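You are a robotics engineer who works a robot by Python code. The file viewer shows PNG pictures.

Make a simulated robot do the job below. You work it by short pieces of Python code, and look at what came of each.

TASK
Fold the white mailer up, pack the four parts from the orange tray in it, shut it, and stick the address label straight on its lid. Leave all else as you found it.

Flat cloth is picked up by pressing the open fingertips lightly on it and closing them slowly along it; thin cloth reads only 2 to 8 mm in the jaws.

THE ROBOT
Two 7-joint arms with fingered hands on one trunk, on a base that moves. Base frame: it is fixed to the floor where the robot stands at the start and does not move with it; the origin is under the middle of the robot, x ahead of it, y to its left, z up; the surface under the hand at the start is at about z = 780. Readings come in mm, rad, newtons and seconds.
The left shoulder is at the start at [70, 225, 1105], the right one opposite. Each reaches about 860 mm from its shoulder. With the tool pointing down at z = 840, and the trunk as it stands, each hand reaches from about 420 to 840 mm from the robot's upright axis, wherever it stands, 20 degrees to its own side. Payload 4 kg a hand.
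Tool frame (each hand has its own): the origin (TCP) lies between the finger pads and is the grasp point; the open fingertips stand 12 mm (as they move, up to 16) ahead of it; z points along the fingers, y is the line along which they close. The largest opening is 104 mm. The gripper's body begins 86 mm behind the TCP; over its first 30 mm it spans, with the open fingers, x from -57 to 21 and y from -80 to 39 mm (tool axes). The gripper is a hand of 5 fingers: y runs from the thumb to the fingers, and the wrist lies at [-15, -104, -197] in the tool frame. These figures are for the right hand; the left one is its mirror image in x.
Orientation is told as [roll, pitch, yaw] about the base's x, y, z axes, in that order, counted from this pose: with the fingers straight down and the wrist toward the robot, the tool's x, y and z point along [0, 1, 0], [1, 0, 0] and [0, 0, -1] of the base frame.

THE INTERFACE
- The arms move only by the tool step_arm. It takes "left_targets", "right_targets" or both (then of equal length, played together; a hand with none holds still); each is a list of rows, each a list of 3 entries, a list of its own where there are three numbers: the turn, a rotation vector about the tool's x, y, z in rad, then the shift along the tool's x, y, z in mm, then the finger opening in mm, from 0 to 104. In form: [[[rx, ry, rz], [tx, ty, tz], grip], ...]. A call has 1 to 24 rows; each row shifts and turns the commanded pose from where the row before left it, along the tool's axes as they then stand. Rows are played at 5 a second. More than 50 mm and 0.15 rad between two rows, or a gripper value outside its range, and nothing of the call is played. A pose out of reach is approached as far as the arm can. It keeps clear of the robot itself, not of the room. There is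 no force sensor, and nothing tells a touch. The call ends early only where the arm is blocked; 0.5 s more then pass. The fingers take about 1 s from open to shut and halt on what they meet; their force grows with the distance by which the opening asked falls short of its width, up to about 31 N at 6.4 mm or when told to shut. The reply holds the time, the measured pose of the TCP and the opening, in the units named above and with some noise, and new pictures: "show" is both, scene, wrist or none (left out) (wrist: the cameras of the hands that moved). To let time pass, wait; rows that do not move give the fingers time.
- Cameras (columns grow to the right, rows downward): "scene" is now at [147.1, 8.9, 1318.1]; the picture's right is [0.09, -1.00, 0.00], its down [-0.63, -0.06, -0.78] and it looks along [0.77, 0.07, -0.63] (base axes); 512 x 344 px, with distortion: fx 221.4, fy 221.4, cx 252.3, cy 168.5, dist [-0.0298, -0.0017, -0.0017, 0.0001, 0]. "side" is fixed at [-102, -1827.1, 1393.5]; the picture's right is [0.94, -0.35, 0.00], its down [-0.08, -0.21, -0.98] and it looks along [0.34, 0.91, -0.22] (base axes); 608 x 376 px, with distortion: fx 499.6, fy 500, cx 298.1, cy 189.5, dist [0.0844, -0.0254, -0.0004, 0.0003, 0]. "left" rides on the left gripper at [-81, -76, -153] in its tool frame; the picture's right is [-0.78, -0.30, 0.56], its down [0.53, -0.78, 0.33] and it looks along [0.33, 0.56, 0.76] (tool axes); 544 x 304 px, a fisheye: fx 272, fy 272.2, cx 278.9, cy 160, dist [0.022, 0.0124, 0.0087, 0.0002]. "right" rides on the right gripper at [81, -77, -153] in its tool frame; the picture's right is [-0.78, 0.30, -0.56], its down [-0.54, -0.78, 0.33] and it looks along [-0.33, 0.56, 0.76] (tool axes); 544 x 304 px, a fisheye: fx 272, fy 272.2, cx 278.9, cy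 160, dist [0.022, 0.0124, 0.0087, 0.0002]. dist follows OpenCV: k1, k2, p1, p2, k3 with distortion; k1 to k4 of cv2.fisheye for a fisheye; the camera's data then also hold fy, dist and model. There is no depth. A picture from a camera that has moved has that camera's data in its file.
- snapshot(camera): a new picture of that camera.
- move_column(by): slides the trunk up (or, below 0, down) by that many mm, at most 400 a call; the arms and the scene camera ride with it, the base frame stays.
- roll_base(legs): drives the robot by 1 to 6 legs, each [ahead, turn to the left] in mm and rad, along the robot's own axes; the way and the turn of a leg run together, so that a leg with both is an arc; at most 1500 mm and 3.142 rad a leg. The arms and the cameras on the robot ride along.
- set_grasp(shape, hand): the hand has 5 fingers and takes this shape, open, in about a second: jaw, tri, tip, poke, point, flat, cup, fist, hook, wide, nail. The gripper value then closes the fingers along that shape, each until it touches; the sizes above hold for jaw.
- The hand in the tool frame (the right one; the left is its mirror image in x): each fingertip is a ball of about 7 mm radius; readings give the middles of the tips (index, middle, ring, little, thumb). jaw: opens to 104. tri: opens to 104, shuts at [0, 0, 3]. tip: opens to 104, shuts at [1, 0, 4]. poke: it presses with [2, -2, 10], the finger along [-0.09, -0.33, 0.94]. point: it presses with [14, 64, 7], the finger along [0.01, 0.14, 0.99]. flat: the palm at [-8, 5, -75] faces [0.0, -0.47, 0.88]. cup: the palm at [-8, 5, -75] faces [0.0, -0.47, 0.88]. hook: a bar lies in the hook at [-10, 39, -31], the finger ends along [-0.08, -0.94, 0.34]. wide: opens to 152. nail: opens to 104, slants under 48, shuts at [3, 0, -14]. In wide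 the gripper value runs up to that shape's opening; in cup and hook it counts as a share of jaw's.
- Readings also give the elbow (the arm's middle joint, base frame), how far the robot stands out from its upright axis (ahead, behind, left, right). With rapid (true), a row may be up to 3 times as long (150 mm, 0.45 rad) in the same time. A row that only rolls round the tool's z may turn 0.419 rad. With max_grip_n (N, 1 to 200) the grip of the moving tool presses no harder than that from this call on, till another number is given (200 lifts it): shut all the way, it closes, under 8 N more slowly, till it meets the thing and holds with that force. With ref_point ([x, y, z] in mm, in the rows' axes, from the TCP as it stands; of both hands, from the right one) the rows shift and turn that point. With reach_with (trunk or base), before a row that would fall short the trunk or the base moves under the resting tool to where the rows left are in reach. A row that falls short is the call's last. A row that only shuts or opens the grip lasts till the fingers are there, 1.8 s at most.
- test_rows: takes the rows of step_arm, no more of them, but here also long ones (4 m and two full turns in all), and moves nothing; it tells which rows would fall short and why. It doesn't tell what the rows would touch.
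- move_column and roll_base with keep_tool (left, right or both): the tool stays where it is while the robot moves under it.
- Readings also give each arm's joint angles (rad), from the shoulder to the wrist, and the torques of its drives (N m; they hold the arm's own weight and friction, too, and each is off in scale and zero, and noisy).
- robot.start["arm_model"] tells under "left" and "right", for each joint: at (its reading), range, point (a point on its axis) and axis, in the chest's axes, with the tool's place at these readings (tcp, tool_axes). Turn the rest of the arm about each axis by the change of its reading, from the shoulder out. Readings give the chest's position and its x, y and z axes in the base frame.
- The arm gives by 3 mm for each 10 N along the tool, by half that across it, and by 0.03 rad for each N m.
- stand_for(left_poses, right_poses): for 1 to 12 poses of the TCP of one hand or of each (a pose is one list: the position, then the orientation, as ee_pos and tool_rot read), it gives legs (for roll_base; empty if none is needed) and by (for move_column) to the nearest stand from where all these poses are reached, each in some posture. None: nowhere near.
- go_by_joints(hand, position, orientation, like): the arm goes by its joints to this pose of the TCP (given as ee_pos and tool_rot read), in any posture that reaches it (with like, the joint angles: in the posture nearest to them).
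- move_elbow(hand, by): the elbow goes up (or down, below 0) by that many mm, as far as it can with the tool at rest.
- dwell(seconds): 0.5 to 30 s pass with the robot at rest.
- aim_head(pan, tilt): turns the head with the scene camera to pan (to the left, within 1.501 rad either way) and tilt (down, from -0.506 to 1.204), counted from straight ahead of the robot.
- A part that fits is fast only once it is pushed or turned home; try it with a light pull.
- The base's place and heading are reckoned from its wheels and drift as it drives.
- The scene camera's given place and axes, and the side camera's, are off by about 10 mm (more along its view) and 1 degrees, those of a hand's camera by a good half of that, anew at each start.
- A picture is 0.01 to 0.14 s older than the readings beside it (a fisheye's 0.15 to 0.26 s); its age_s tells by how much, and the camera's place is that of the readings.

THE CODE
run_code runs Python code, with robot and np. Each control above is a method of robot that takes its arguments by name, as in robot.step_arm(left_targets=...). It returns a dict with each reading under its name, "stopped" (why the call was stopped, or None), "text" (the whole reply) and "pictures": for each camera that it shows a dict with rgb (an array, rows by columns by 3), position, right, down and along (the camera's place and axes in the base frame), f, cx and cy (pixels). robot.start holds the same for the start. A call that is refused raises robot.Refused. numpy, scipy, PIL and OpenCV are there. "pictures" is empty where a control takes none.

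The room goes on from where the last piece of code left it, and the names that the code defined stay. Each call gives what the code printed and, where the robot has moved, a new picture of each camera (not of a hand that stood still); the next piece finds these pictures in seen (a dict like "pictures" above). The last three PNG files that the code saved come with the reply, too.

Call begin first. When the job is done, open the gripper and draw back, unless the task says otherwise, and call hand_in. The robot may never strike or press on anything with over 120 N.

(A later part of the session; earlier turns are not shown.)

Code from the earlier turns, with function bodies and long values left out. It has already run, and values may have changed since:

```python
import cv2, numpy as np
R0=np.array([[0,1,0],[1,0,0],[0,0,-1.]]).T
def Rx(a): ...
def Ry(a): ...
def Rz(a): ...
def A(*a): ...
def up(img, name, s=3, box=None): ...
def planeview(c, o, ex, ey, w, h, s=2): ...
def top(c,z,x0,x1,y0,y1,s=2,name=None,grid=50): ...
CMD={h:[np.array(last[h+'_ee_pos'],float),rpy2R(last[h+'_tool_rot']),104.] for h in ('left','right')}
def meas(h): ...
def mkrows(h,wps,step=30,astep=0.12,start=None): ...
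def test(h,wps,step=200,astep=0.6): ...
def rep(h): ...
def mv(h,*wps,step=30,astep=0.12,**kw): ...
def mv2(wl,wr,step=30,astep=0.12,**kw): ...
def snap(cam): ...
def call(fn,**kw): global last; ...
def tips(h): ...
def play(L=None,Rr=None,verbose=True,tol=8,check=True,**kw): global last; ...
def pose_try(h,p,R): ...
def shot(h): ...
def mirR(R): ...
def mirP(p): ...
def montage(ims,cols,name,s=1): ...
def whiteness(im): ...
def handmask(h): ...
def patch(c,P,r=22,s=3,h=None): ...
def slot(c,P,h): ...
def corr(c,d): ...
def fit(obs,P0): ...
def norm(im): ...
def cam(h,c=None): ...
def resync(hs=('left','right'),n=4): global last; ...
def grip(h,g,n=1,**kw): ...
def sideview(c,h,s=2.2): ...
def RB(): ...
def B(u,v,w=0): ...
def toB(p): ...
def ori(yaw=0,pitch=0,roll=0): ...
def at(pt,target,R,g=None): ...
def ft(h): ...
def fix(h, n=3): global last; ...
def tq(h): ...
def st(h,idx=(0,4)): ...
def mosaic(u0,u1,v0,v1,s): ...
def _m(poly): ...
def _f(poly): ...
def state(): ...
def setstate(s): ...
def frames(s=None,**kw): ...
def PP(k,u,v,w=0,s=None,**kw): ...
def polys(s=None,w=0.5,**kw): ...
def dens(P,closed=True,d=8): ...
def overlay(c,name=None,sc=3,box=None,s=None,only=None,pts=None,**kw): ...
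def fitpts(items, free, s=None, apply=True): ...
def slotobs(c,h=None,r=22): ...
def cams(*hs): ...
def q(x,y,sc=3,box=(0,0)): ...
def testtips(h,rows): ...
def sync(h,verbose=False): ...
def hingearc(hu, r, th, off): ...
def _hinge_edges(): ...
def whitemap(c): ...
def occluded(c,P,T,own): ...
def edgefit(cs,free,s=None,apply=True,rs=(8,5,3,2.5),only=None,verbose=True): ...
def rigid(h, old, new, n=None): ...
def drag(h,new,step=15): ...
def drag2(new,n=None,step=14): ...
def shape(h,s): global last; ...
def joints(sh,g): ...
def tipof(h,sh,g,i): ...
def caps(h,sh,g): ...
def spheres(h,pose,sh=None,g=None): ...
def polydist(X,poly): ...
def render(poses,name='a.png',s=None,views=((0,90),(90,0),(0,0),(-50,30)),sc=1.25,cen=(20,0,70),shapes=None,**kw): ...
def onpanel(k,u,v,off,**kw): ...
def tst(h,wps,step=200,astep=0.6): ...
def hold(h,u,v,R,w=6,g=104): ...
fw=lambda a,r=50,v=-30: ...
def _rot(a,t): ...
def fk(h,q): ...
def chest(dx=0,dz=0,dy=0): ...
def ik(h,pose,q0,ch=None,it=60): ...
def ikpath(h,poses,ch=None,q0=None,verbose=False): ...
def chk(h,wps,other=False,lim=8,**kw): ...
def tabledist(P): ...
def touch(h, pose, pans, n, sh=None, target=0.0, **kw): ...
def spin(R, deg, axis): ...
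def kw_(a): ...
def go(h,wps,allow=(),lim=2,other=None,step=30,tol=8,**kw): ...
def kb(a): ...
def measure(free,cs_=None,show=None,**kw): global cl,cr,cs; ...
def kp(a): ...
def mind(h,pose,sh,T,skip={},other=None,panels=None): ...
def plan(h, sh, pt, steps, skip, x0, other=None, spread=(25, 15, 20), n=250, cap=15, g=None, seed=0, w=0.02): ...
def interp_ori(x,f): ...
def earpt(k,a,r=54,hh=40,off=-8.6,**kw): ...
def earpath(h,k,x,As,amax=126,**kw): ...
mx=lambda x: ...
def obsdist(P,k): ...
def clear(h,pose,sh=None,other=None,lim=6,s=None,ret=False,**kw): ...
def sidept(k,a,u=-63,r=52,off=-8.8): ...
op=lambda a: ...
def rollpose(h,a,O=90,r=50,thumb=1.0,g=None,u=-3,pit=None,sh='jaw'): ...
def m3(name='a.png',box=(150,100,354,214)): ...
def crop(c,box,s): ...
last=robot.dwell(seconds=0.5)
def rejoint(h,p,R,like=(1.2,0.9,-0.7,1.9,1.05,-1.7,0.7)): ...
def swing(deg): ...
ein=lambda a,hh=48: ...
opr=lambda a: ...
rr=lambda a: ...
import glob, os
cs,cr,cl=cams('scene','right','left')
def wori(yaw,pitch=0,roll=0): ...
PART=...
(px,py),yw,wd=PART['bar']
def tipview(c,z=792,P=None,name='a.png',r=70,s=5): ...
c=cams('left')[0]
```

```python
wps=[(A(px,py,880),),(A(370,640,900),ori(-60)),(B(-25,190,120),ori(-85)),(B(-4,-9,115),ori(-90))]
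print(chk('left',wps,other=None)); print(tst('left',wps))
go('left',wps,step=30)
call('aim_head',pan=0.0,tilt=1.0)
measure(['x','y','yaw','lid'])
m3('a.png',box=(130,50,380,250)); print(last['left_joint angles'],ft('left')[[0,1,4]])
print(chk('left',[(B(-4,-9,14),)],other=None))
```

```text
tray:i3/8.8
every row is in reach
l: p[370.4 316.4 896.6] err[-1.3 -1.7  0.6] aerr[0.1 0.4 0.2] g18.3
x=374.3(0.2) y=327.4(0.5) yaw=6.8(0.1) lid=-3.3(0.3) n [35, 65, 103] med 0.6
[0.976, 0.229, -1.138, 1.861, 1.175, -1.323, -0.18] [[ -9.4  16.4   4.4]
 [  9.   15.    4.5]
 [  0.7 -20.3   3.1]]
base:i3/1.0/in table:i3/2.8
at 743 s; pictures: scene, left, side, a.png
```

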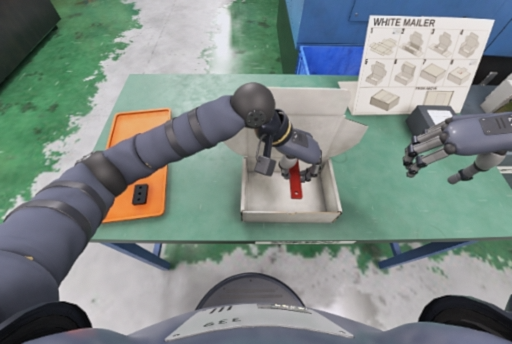

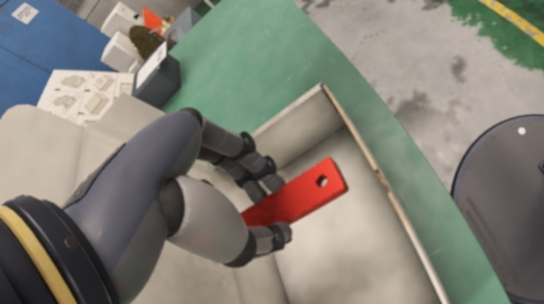

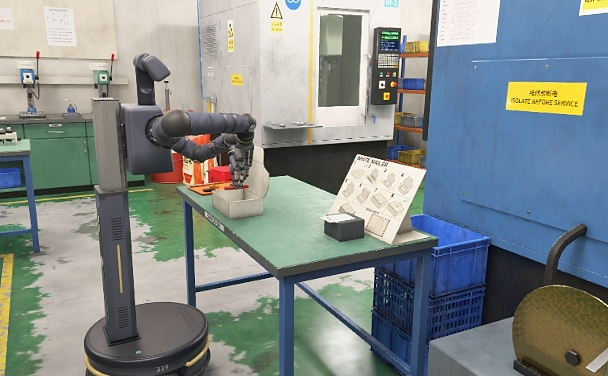

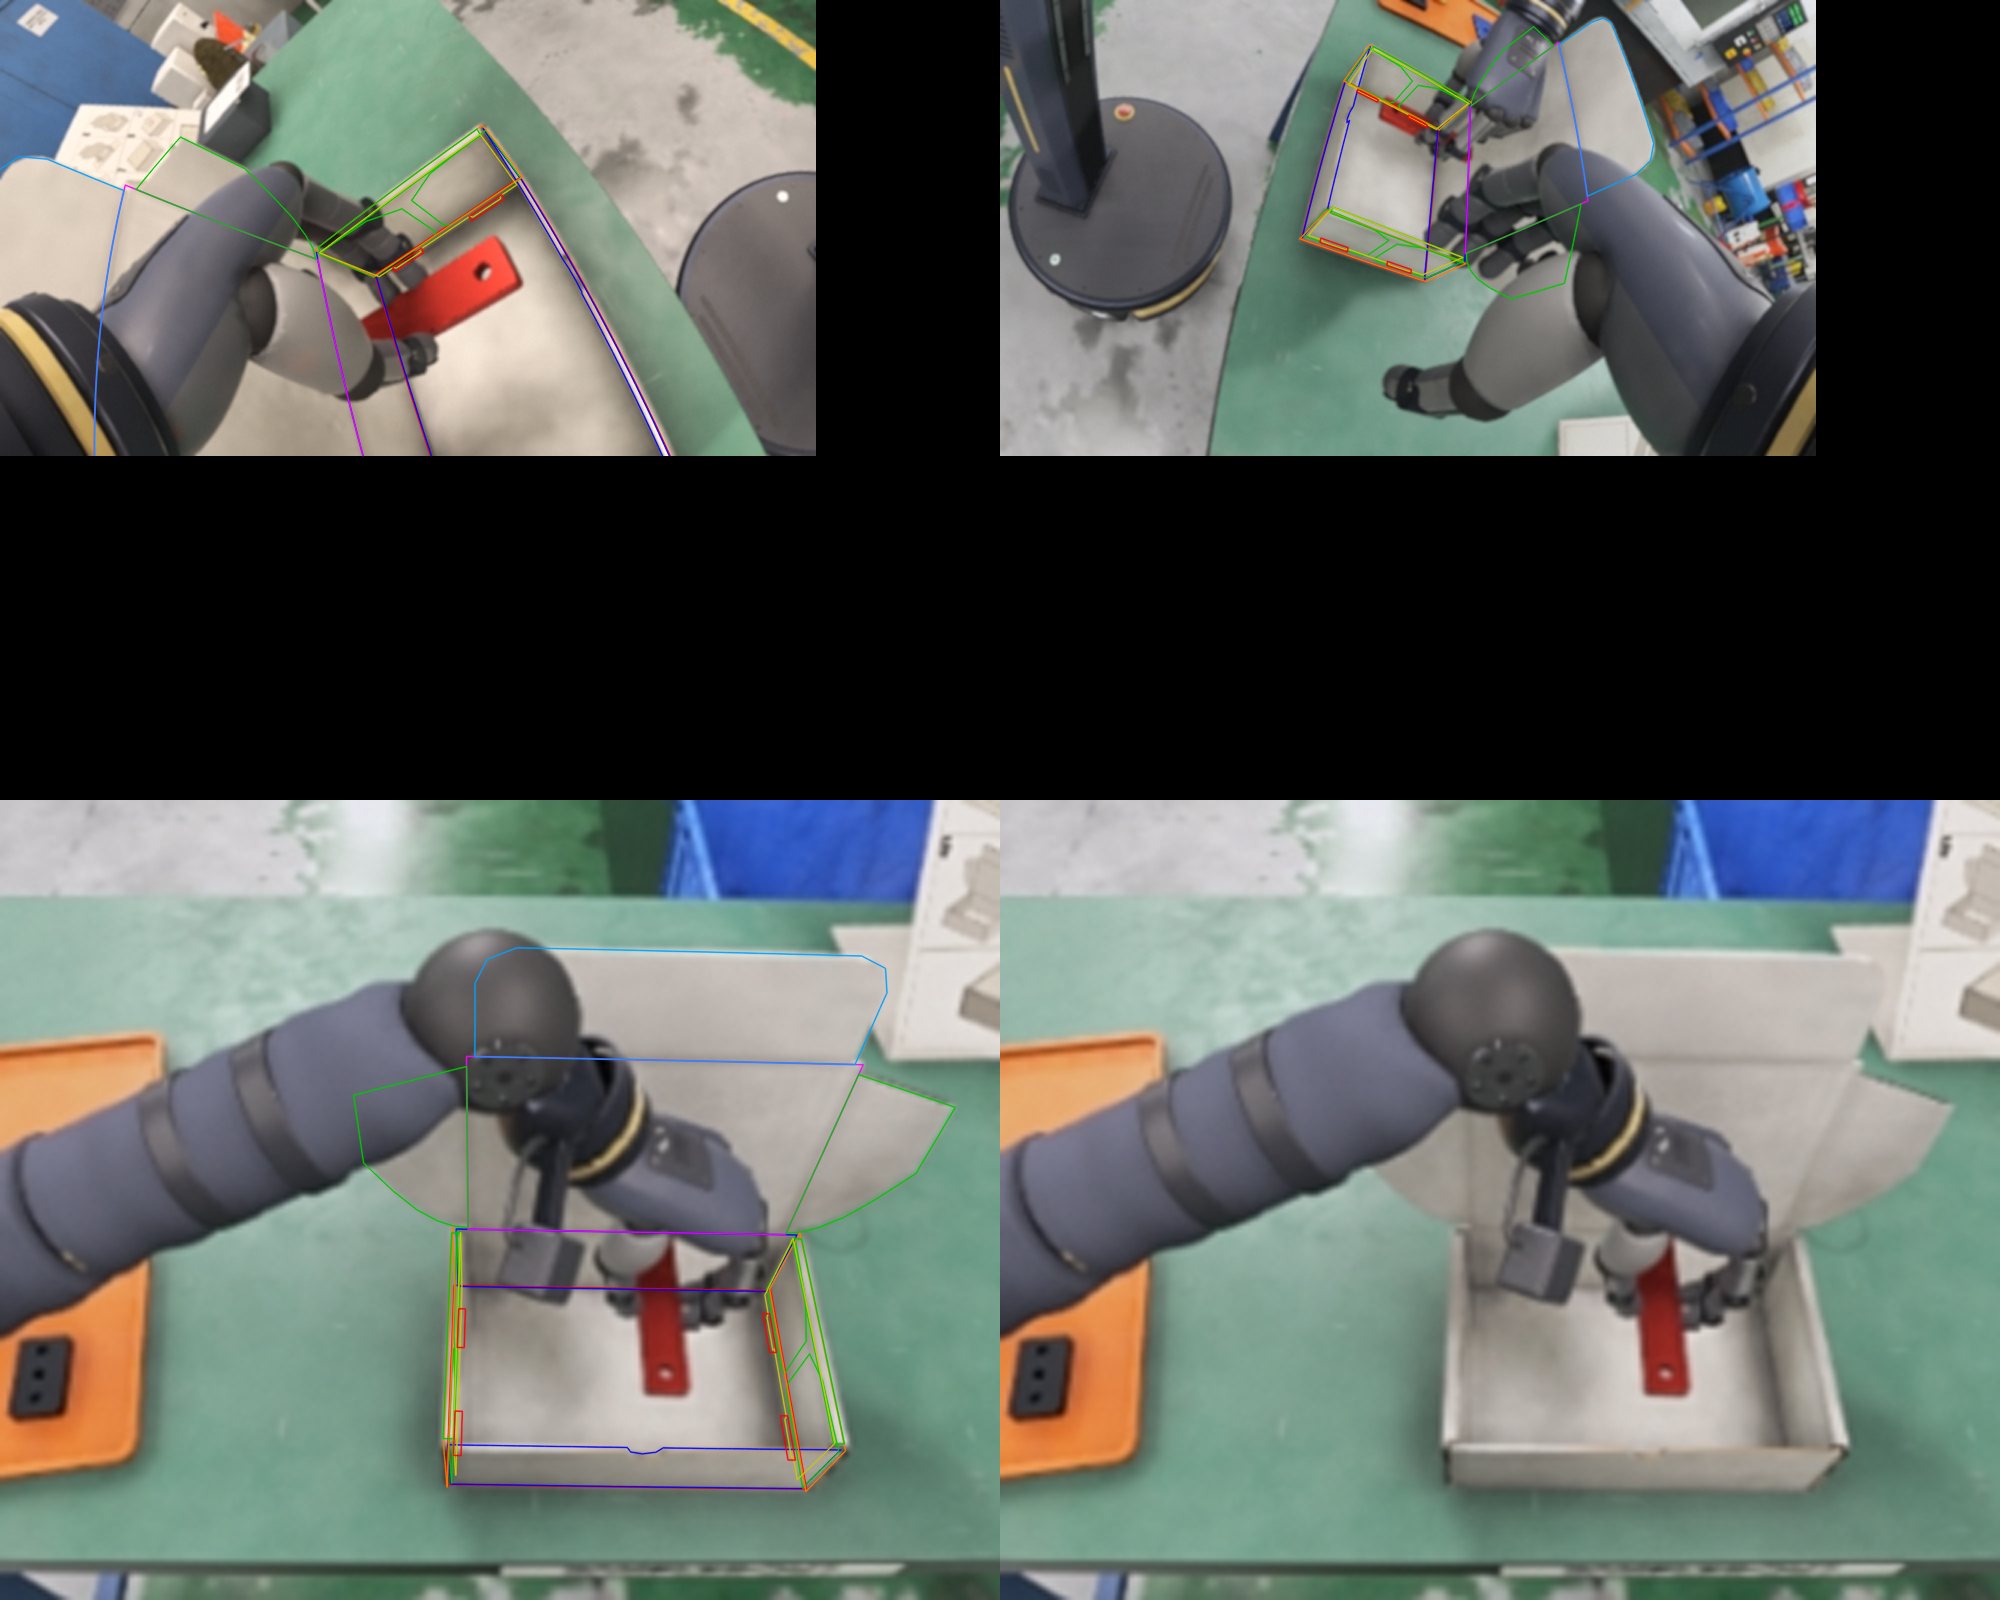

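```python
def put(u,v,yaw,wrel,gopen,wtop=115):
    go('left',[(B(u,v,wtop),ori(yaw)),(B(u,v,wrel+14),)],step=25)
    mv('left',(B(u,v,wrel),),step=5); print('down',st('left',(0,1,4)))
    grip('left',gopen,1,max_grip_n=12); print(rep('left'))
    mv('left',(B(u,v,wrel+12),),step=8,verbose=False)
    go('left',[(B(u,v,wtop),)],step=25)
def take(k,dx=0):
    (px,py),yw,wd=PART[k]; R=wori(yw); p=A(px,py,0)+R[:,0]*dx
    mv('left',(p+A(0,0,870),R,wd+15),step=40,verbose=False)
    mv('left',(p+A(0,0,808),),step=20,verbose=False); c=cams('left')[0]
    return p,c
put(-2,-26,-90,13.0,36)
go('left',[(B(-30,190,125),ori(-70)),(A(400,680,900),wori(-15))],step=40)
p,c=take('plate'); tipview(c,792.5,name='a.png')
```

```text
l: p[375.8 299.5 808.1] err[ 0.4 -1.8  0.1] aerr[-0.   0.3 -0.2] g18.3
l: p[373.4 300.3 796.1] err[-2.  -1.   2.1] aerr[-0.   0.2 -0.2] g18.3
down [-12.2 -41.9  10.9   4.8 -41.8  10.6  -3.4  -6.5  12. ] tq[13.11 -2.96  5.99  4.19 -0.03  0.66 -0.01] zc1162.3
l: p[373.4 300.3 795.8] err[-2.  -1.   1.8] aerr[-0.   0.3 -0.2] g38.2
l: p[375.  300.  896.3] err[-0.4 -1.3  0.3] aerr[-0.   0.2 -0.2] g35.3
l: p[400.4 676.3 901.4] err[ 0.4 -3.7  1.4] aerr[-0.1  0.2  0.2] g35.3
at 757 s; pictures: scene, left, side
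```

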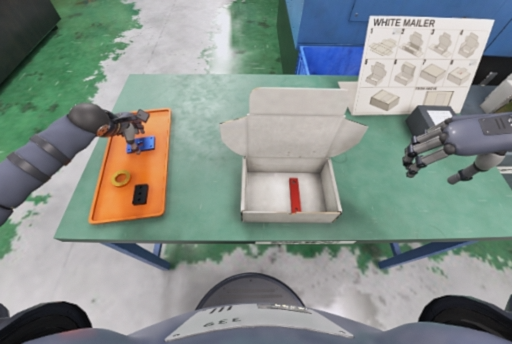

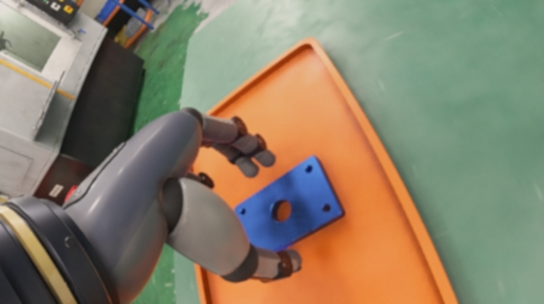

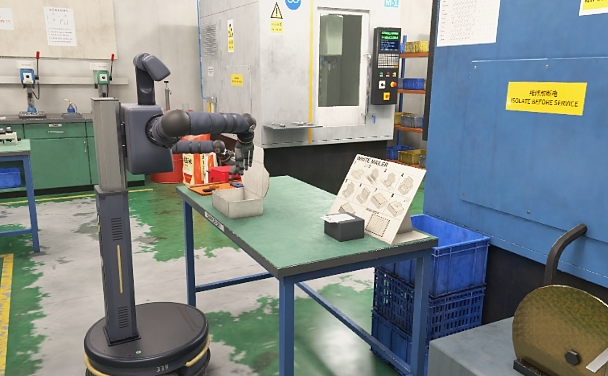

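```python
print(np.round(tips('left')[[0,1,4]],1),rep('left'))
def grab(p,z=795,f=12):
    mv('left',(p+A(0,0,z),),step=5); 
    grip('left',0,1,max_grip_n=f); print(rep('left'),np.round(tips('left')[[0,1,4]],1).ravel()); z0=meas('left')[0][2]
    mv('left',(p+A(0,0,820),),step=7); print(np.round(ft('left')[[0,1,4]],1).ravel(),tq('left'))
    return z0
z0=grab(p)
c=cams('left')[0]; up(c,'a.png',2.5)
print(glob.glob('*.png'))
```

```text
[[528.2 798.9 804.6]
 [522.4 814.3 804.7]
 [448.3 781.2 805.7]] l: p[487.5 793.4 808.5] err[ 0.5 -0.8  0.5] aerr[-0.1 -0.2 -0.1] g65.1
l: p[486.1 794.  797. ] err[-0.9 -0.2  2. ] aerr[-0.1 -0.2 -0.1] g65.1
l: p[486.2 794.1 797.1] err[-0.8 -0.1  2.1] aerr[-0.1 -0.2 -0.1] g47.0 [518.3 795.7 793.2 513.  811.9 792.5 457.3 783.9 793.9]
l: p[486.5 792.5 820.8] err[-0.5 -1.7  0.8] aerr[ 0.  -0.3 -0.2] g46.8
[ -9.   30.8   4.    8.   31.1   4.6  -0.1 -30.6   3.1] [13.98  8.66  7.55  3.21 -0.42  0.45  0.02]
['a1.png', 'a.png', 'c.png', 'b.png']
at 761 s; pictures: scene, left, side, a.png
```

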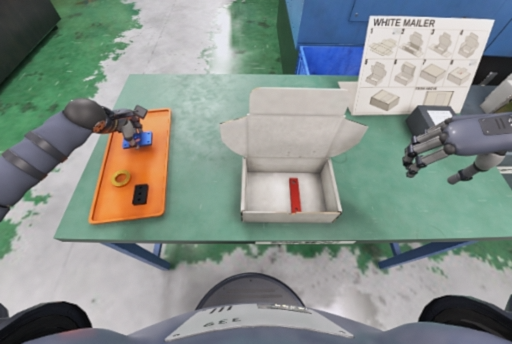

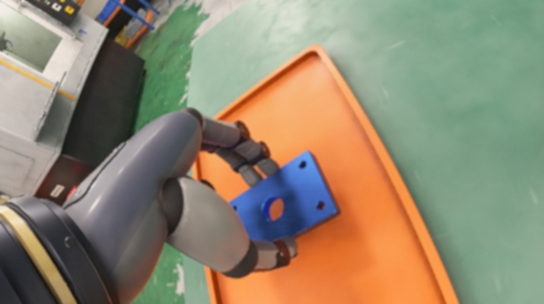

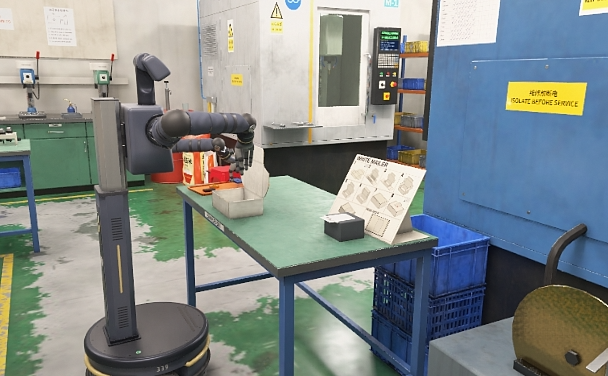

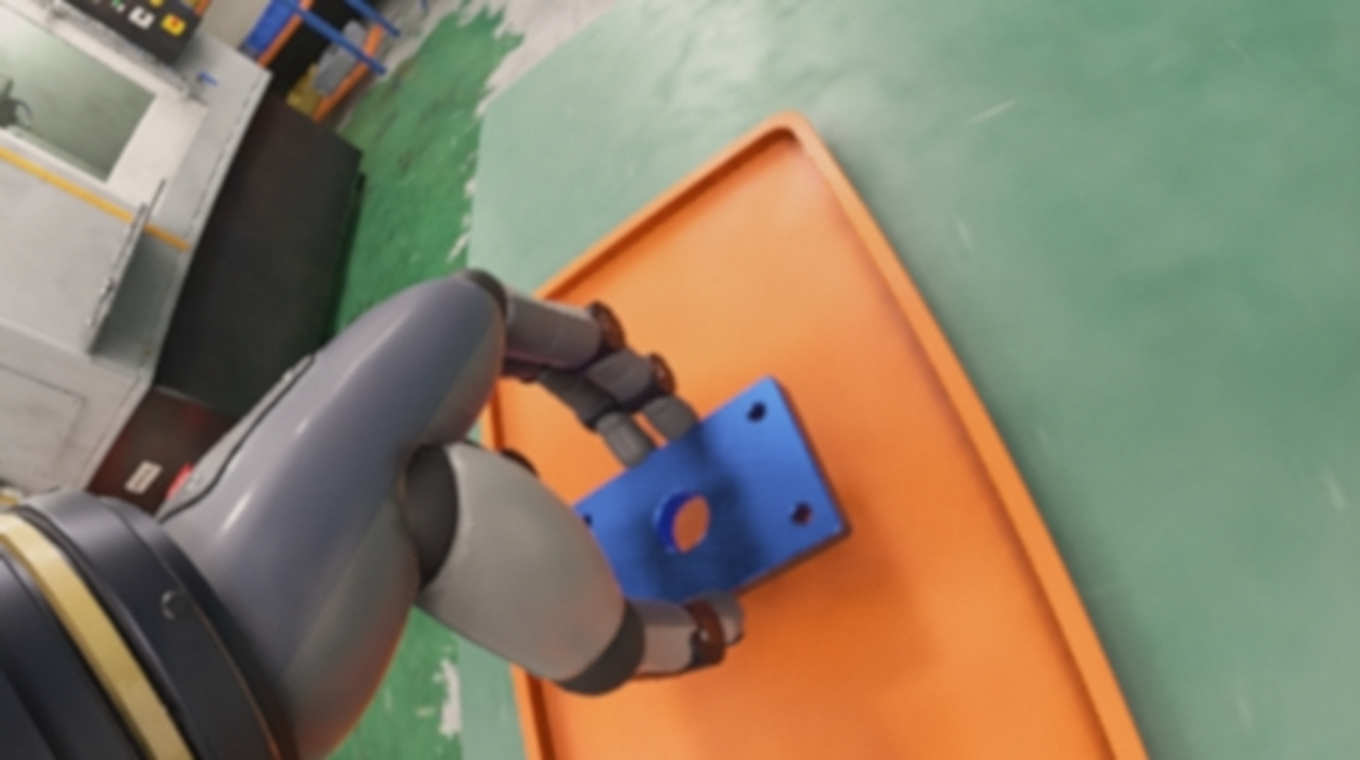

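```python
for u in (4,8,10): print(u,clear('left',(B(u,47,14),ori(0),60),other=False,lim=12))
wps=[(p+A(0,0,880),),(A(390,620,900),ori(0)),(B(-5,150,120),ori(0))]
go('left',wps,step=30)
put(8,47,0,13.0,58)
go('left',[(B(-15,190,125),ori(-5)),(A(380,700,900),wori(-5))],step=40)
p,c=take('ring'); print(np.round(tips('left')[[0,1,4]],1),rep('left'))
im=top(c,795,p[0]-70,p[0]+70,p[1]-70,p[1]+70,s=5,grid=20,name='a.png')
```

```text
4 base:m3/1.0/in K:m1/7.3/in rL:l1/11.0/out IL:l1/11.0/out table:m3/2.8
8 base:m3/1.0/in K:m1/3.3/in rL:l1/11.0/out IL:l1/11.0/out table:m3/2.8
10 base:m3/1.0/in K:m1/1.3/in lid:m1/11.1/in rL:l1/11.0/out IL:l1/11.0/out table:m3/2.8
l: p[350.4 473.7 901.2] err[-1.2 -2.   0.2] aerr[ 0.3  0.1 -0.1] g46.8
l: p[375.5 372.7 810.1] err[-1.2 -2.3  2.1] aerr[-0.1  0.1 -0.2] g46.8
l: p[375.8 373.4 796.4] err[-0.9 -1.6  2.4] aerr[-0.1  0.1 -0.2] g46.3
down [ 36.6  37.   11.6  38.2  54.4  11.9 -23.9  45.4  12.2] tq[13.19 -2.8   6.17  4.41 -0.73 -0.13 -0.01] zc1162.8
l: p[375.8 373.2 796.2] err[-0.9 -1.8  2.2] aerr[-0.1  0.1 -0.2] g58.0
l: p[376.  373.5 897.5] err[-0.7 -1.5  1.5] aerr[-0.1  0.1 -0.2] g57.4
l: p[379.5 700.6 904.4] err[-0.5  0.6  4.4] aerr[ 0.2 -0.  -0. ] g57.4
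[[400.6 787.  805.4]
 [402.  805.4 804.7]
 [319.3 803.3 807. ]] l: p[360.4 800.  809.3] err[ 1.1 -0.8  1.3] aerr[0.1 0.1 0.1] g66.5
at 777 s; pictures: scene, left, side, a.png
```

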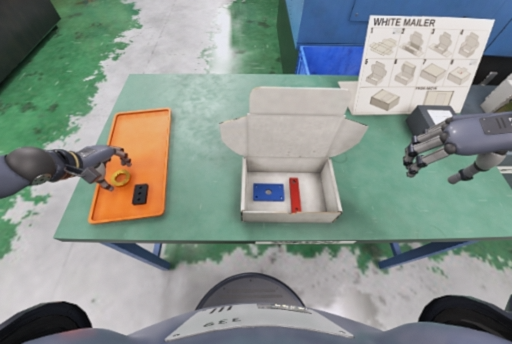

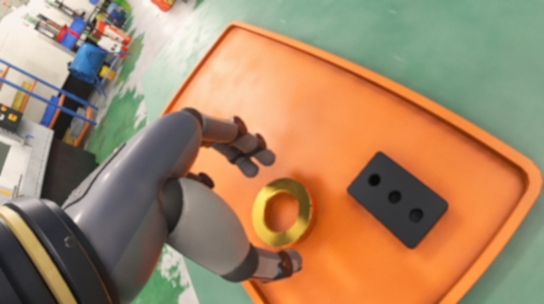

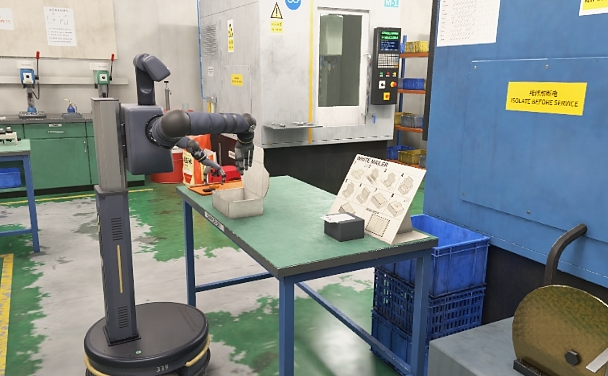

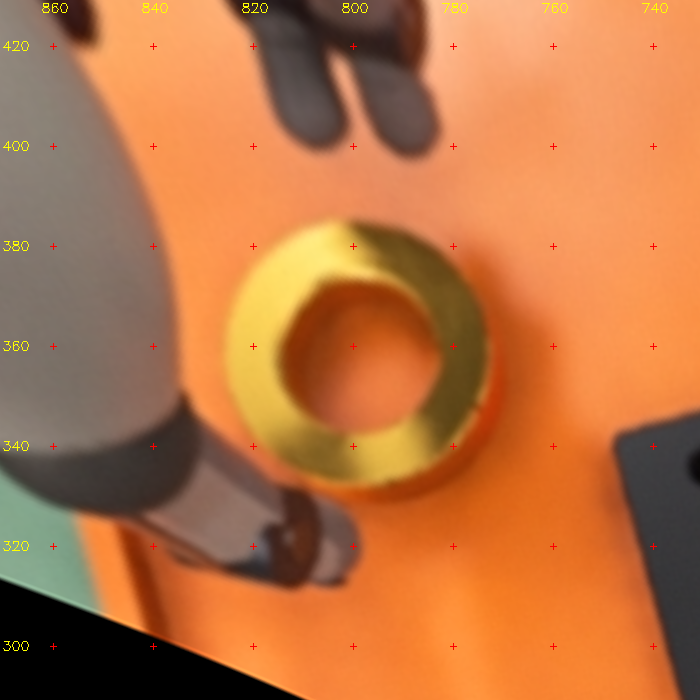

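```python
p=p+A(-1.3,-0.8,0)
z0=grab(p)
c=cams('left')[0]; up(c,'a.png',2)
assert last['left_grip_width']>40
mv('right',(CMD['right'][0]+A(0,-90,0),),step=40)
wps=[(p+A(0,0,880),),(A(380,620,900),ori(0)),(B(-5,150,120),ori(0)),(B(-2,-69,115),ori(0))]
print(tst('left',wps)); print(clear('left',(B(-2,-69,14),ori(0),60),other=None,lim=12))
go('left',wps,step=30)
measure(['x','y','yaw'],apply=False)
top(cs,792,290,470,200,460,s=4,grid=20,name='b.png'); print(B(-2,-69),last['left_joint angles'],ft('left')[[0,1,4]].ravel())
```

```text
l: p[358.5 801.3 796.1] err[0.5 1.3 1.1] aerr[ 0.1 -0.   0.1] g66.5
l: p[358.5 801.4 796.2] err[0.5 1.4 1.2] aerr[ 0.1 -0.   0.1] g47.5 [387.5 789.9 791.7 390.5 807.8 791.5 326.3 804.6 793.3]
l: p[358.2 798.7 822.9] err[ 0.2 -1.3  2.9] aerr[0.2 0.1 0.2] g45.0
[ -8.7  29.    4.    9.2  29.6   3.6   0.4 -32.4   2.9] [ 8.53  6.82  7.59  1.65 -0.14  0.56  0.01]
r: p[ 336.7   -3.5 1011.7] err[-1.  -0.7 -0.2] aerr[ 0.1 -0.1 -0.1] g59.0
every row is in reach
base:m3/1.0/in table:m3/2.8
l: p[382.7 258.6 899.6] err[ 2.2 -0.   3.6] aerr[ 0.1 -0.   0.2] g44.9
x=374.2(0.4) y=327.6(0.3) yaw=6.3(0.2) n [35, 76, 103] med 0.71
[380.509 258.632 781.   ] [1.318, -0.169, -1.593, 1.761, 0.702, -1.824, 1.798] [ -8.7  29.    4.    9.2  29.6   3.6   0.4 -32.4   2.9]
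at 787 s; pictures: scene, right, left, side, a.png, b.png
```

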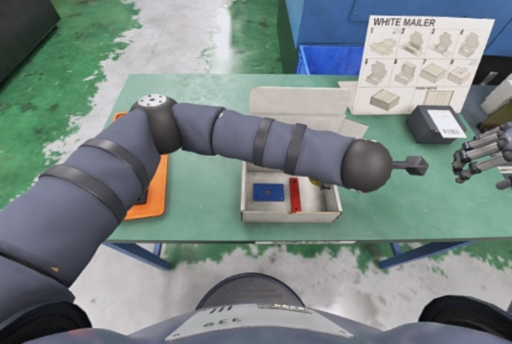

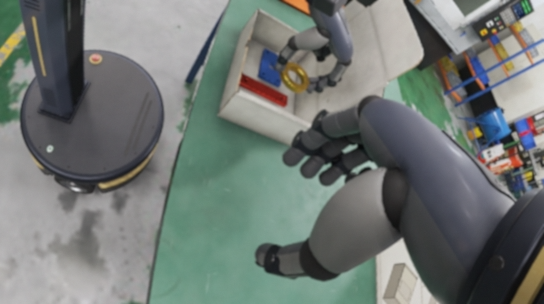

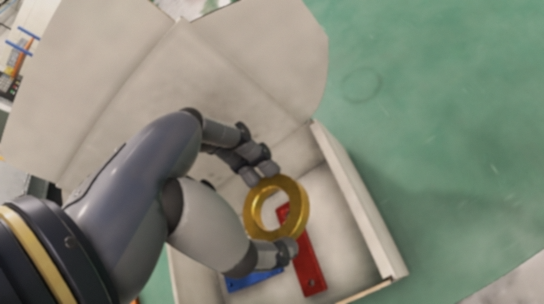

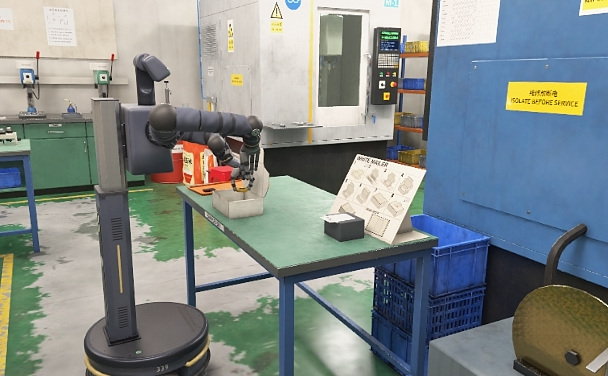

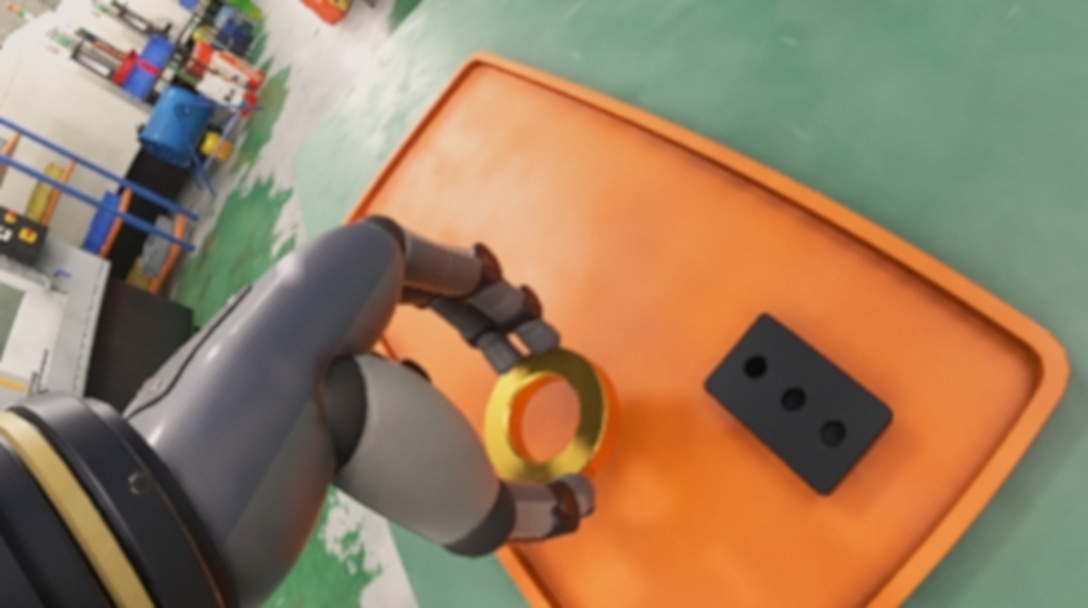

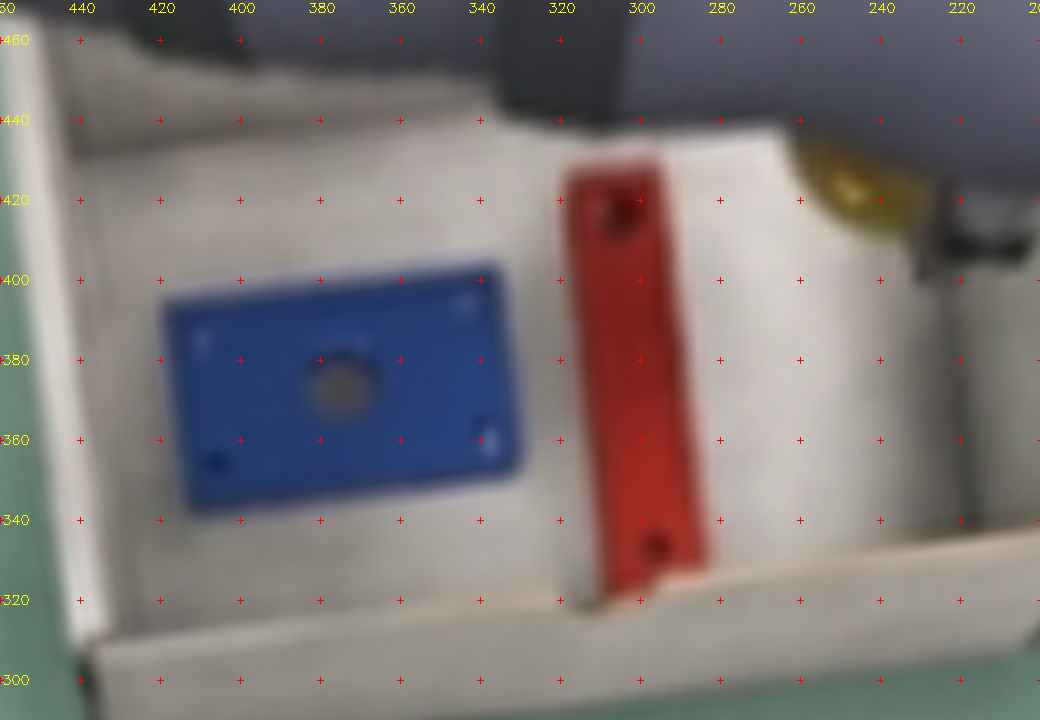

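```python
put(-2,-70.5,0,12.5,60)
go('left',[(B(-10,60,125),ori(-20)),(B(-15,200,125),ori(-30)),(A(360,680,900),wori(-60))],step=40)
p,c=take('block'); print(np.round(tips('left')[[0,1,4]],1),rep('left'),last['left_joint angles'])
im=top(c,795,p[0]-70,p[0]+70,p[1]-70,p[1]+70,s=5,grid=20,name='a.png')
cs=cam('scene'); top(cs,792,290,470,200,460,s=4,grid=20,name='b.png');
```

```text
l: p[379.7 256.  811.3] err[-1.  -1.1  3.8] aerr[ 0.  -0.1  0. ] g44.8
l: p[379.3 257.6 795.9] err[-1.4  0.5  2.4] aerr[ 0.1 -0.1  0.1] g44.8
down [ 25.7 -78.5  10.9  26.3 -60.6  11.4 -35.7 -69.5  11.9] tq[13.33 -4.65  6.87  4.03 -0.74 -0.05  0.05] zc1162.4
l: p[379.3 257.6 796.2] err[-1.4  0.5  2.7] aerr[ 0.  -0.1 -0. ] g60.0
l: p[379.5 257.7 898.8] err[-1.2  0.6  2.8] aerr[ 0.  -0.1  0.1] g60.0
l: p[360.5 682.2 900.6] err[0.5 2.2 0.6] aerr[-0.2  0.  -0.1] g60.0
[[321.1 692.5 804.8]
 [336.9 697.7 805.7]
 [311.3 756.7 805.4]] l: p[320.2 725.5 808.9] err[ 0.6 -0.3  0.9] aerr[-0.3 -0.1  0.1] g48.4 [1.239, 1.368, -1.691, 1.869, 2.042, -0.85, -1.272]
at 801 s; pictures: scene, left, side, a.png, b.png
```

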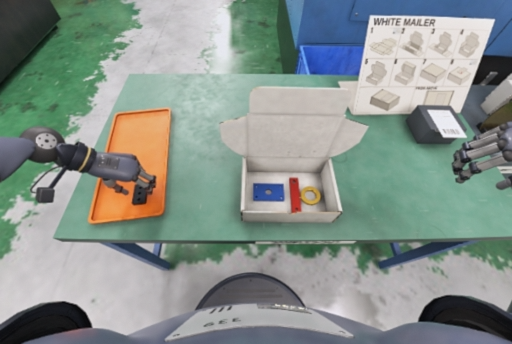

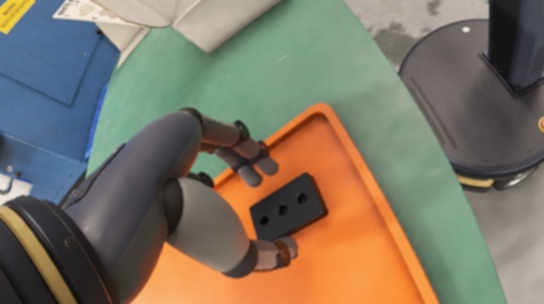

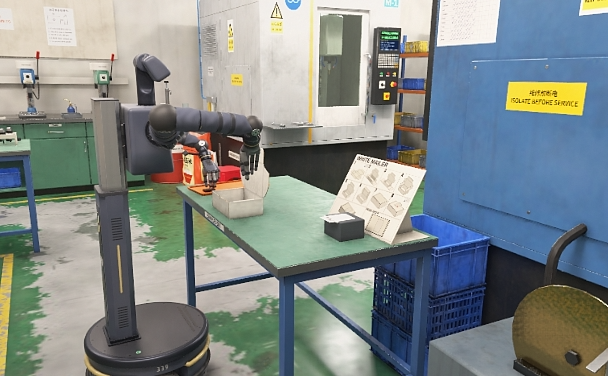

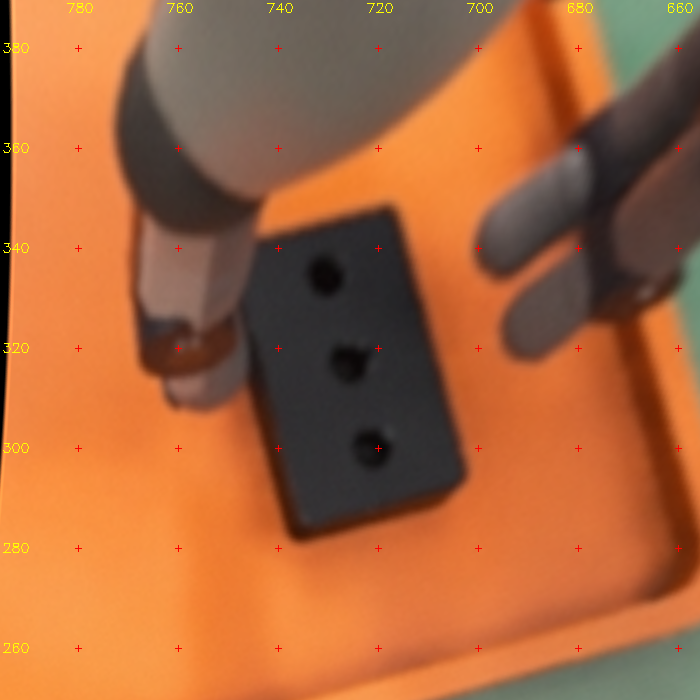

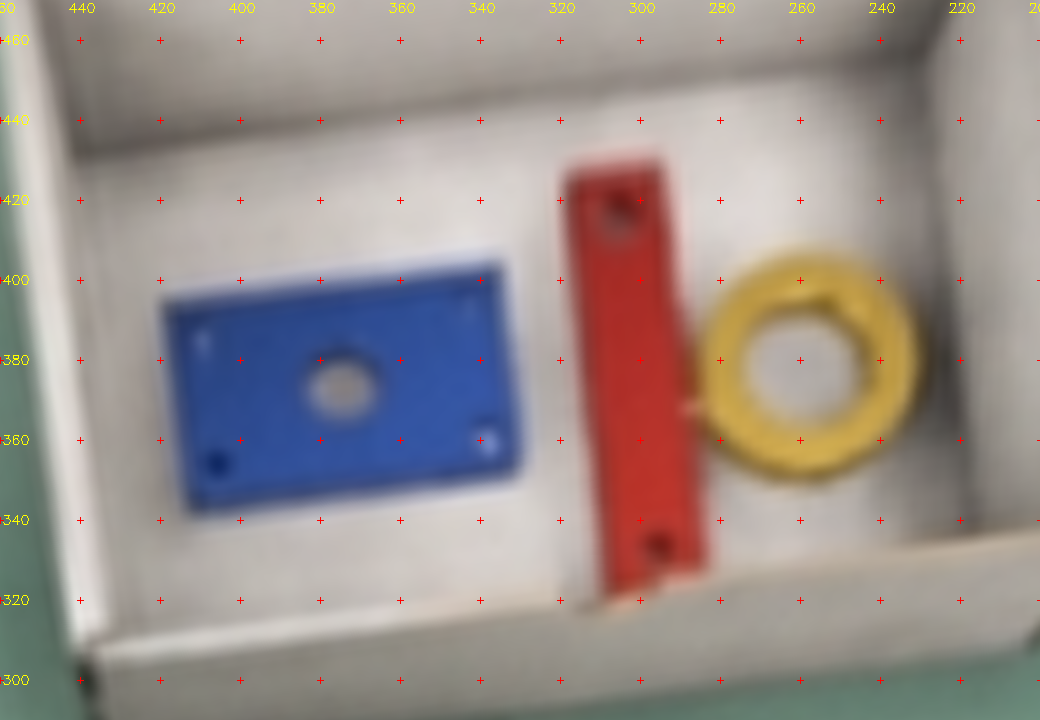

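```python
p=p+A(-2.5,0.3,0)
z0=grab(p)
c=cams('left')[0]; up(c,'a.png',2)
assert last['left_grip_width']>24
wps=[(p+A(0,0,880),),(A(380,620,900),ori(-30)),(B(-5,150,120),ori(0))]
go('left',wps,step=30)
go('left',[(B(5,48,115),),(B(5,48,34),)],step=25)
for w in (24,21,19):
    mv('left',(B(5,48,w),),step=5,verbose=False); print(w,rep('left'),st('left',(0,1,4)))
```

```text
l: p[316.5 726.1 796.9] err[-0.6  0.   1.9] aerr[-0.3 -0.1  0.1] g48.4
l: p[316.7 726.2 796.6] err[-0.4  0.1  1.6] aerr[-0.3 -0.1  0.1] g31.3 [314.3 702.8 792.6 330.9 708.1 792.  310.  749.4 793.5]
l: p[318.9 726.5 821.2] err[1.8 0.4 1.2] aerr[-0.3 -0.1  0.1] g31.3
[ -9.1  20.5   4.5   8.9  21.    3.5  -0.9 -24.9   2.7] [10.05  4.18  7.8   1.45  0.57  0.14 -0.01]
l: p[350.2 476.9 903. ] err[-1.4  1.2  2. ] aerr[-0.3 -0.1  0.3] g31.3
l: p[373.3 375.6 816.5] err[-0.3 -0.   1.5] aerr[-0.2 -0.1  0.3] g31.3
24 l: p[374.5 375.2 806.4] err[ 0.9 -0.4  1.4] aerr[-0.2 -0.1  0.2] g30.9 [ 26.4  38.4  20.9  26.9  56.6  21.7 -18.3  47.4  22.2] tq[14.18 -2.11  6.65  2.68 -0.74 -0.09  0.  ] zc1162.6
21 l: p[373.1 374.9 806.1] err[-0.5 -0.7  4.1] aerr[-0.3 -0.1  0.2] g31.1 [ 24.9  38.3  20.7  25.3  56.4  20.8 -20.4  48.   21.4] tq[12.68 -1.6   5.22  1.86 -0.51  0.02  0.07] zc1162.7
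19 l: p[373.2 374.8 805.7] err[-0.4 -0.8  5.7] aerr[-0.3 -0.1  0.3] g31.1 [ 25.1  38.2  20.3  25.9  56.   22.4 -20.3  47.9  20.9] tq[11.99 -1.56  4.75  1.49 -0.26  0.18  0.09] zc1162.7
at 813 s; pictures: scene, left, side, a.png
```

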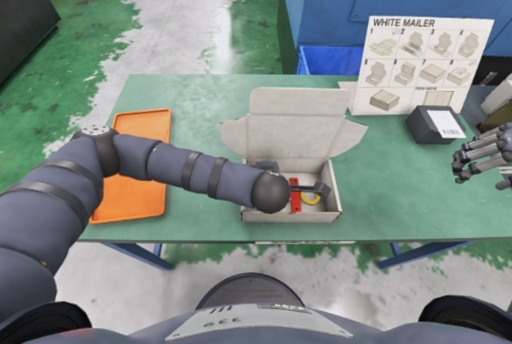

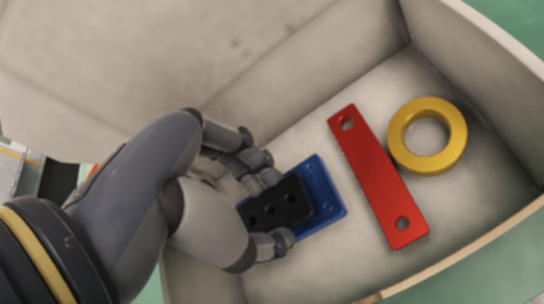

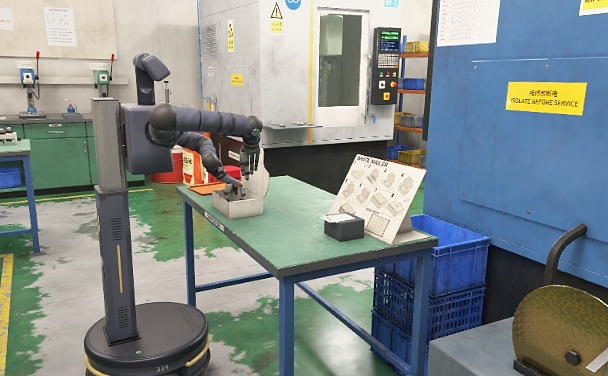

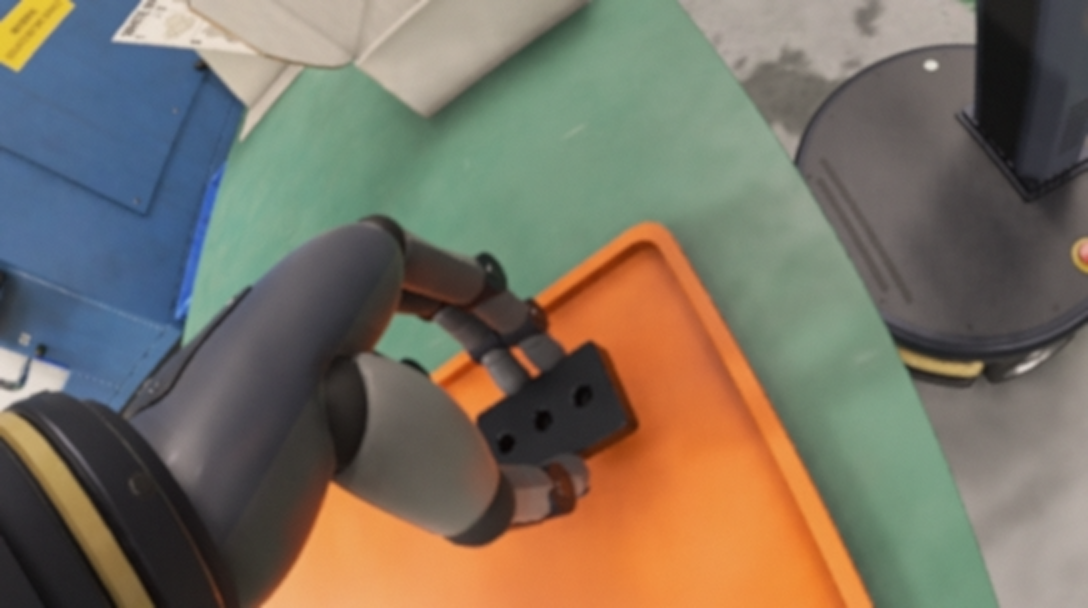

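```python
mv('left',(B(5,48,24),),verbose=False)
grip('left',44,1)
mv('left',(B(5,48,38),),step=7,verbose=False)
go('left',[(B(0,48,120),),(B(-50,200,150),ori(-60))],step=30)
call('aim_head',pan=0.15,tilt=1.0)
measure(['x','y','yaw','lid'])
up(cs,'a.png',3); print(last['left_joint angles'],last['right_joint angles'])
```

```text
l: p[301.8 519.8 934.7] err[ 0.8 -0.3  3.7] aerr[-0.1 -0.2 -0.2] g44.3
x=374.9(0.3) y=326.4(0.3) yaw=7.0(0.1) lid=-3.4(0.2) n [64, 103, 156] med 0.72
[1.482, 1.075, -1.616, 2.468, 1.203, -0.922, 0.412] [0.857, 1.976, -0.935, 2.011, 2.426, -1.225, -1.342]
at 820 s; pictures: scene, left, side, a.png
```

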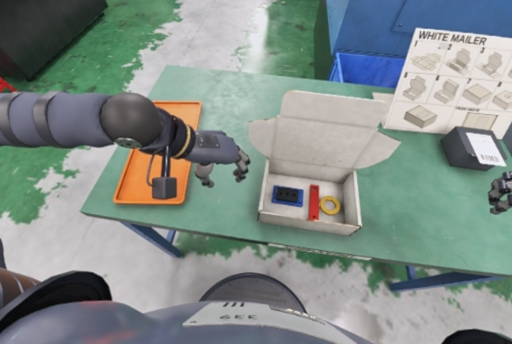

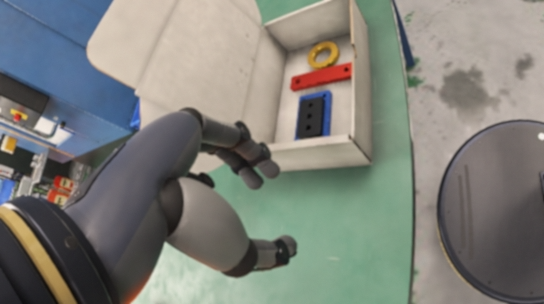

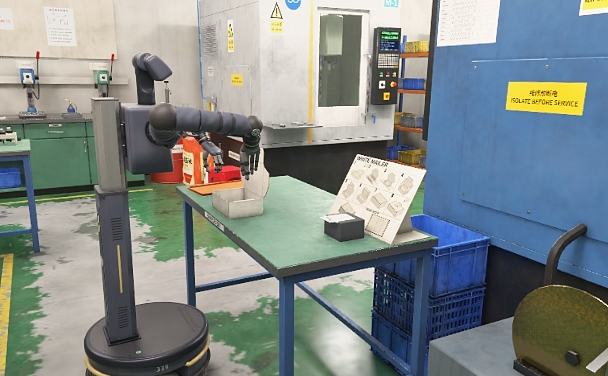

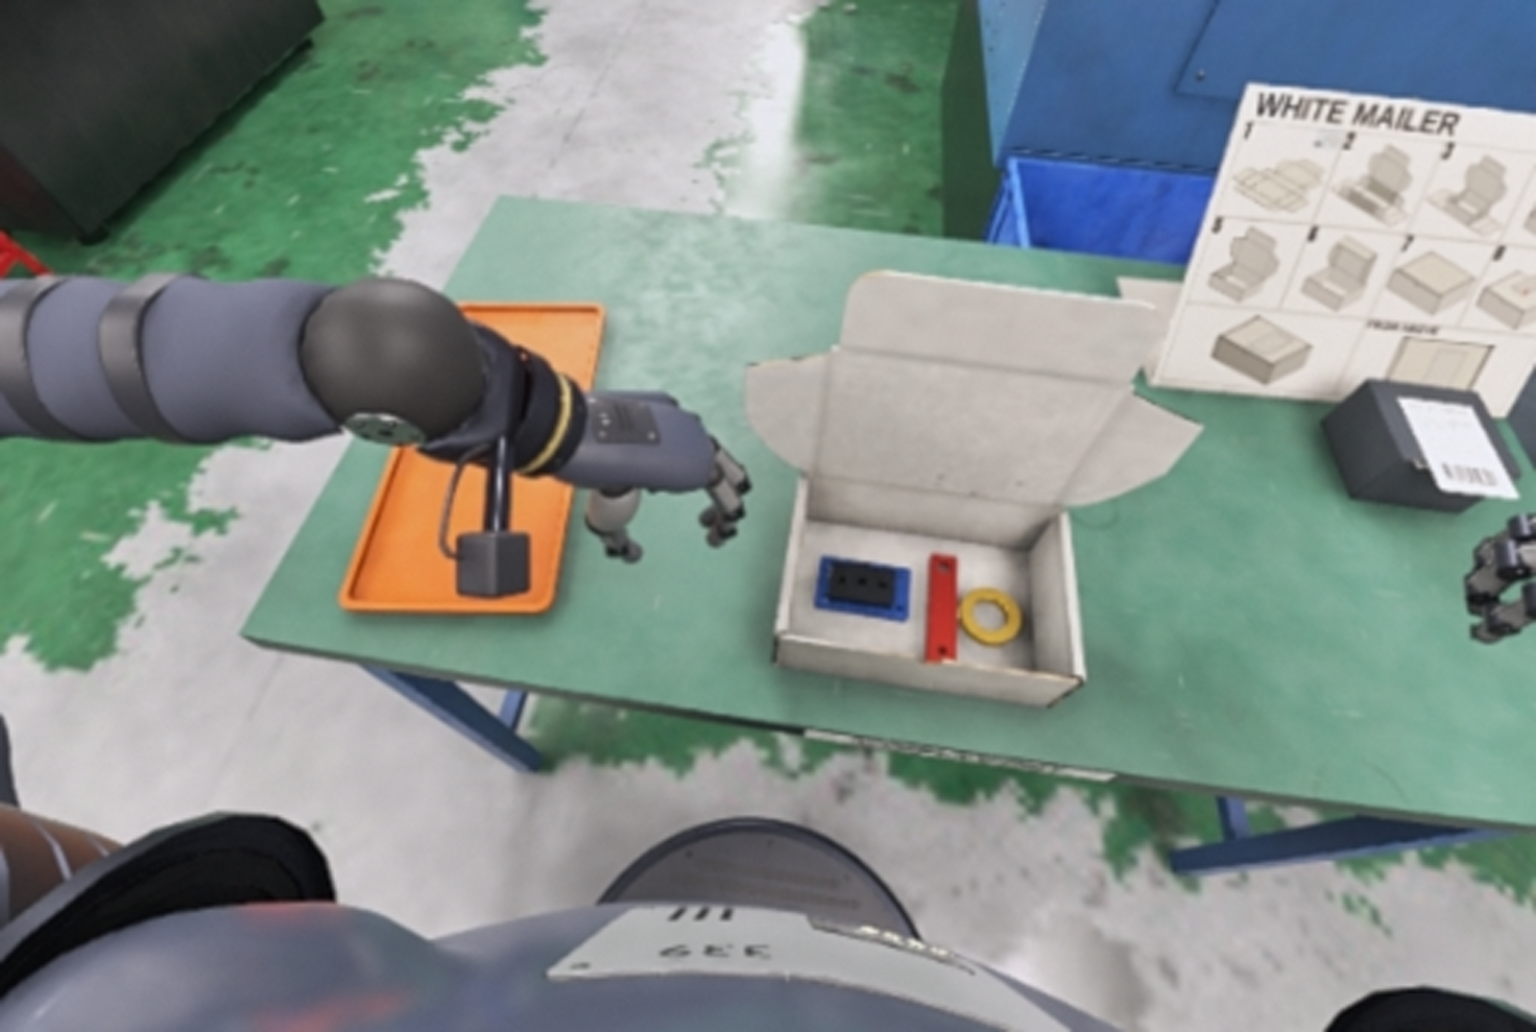

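```python
call('roll_base',legs=[[-235,0],[0,-0.52],[173,0],[0,0.505]]); sync('left'); sync('right')
print(last['robot x, y, heading'],rep('left'),rep('right'))
call('aim_head',pan=0.0,tilt=0.85)
wl=[(B(-110,190,190),ori(-55),60)]; wr=[(B(-110,-210,200),ori(65),60)]
print(chk('left',wl),chk('right',wr),tst('left',wl),tst('right',wr))
mv2(wl,wr,step=40)
measure(['x','y','yaw','lid'],rs=(10,6,4,2.5))
m3('a.png',box=(140,50,380,240)); print(last['left_joint angles'],last['right_joint angles'],toB(last['chest position']))
```

```text
[-100.7, 265.3, 0.132] l: p[236.2 412.9 933. ] err[ 1.6 -0.9  0.2] aerr[-0.  0. -0.] g44.3 r: p[ 261.9 -109.  1010.5] err[-1.  -0.3 -1.4] aerr[-0.1  0.   0. ] g59.0
clear clear every row is in reach every row is in reach
l: p[242.  502.2 972.7] err[-0.6  0.6  1.7] aerr[-0.  -0.1  0.1] g57.7 | r: p[292.2 106.4 980. ] err[ 0.9  1.8 -1. ] aerr[-0.2  0.3 -0. ] g59.0
x=373.1(0.3) y=324.3(0.3) yaw=7.0(0.1) lid=-3.5(0.3) n [82, 100, 151] med 0.7
[1.553, 1.379, -1.529, 2.426, 1.527, -0.942, 0.096] [0.766, 1.312, -0.635, 2.356, 1.662, -1.176, -0.187] [-479.104   -1.859  382.7  ]
at 830 s; pictures: scene, right, left, side, a.png
```

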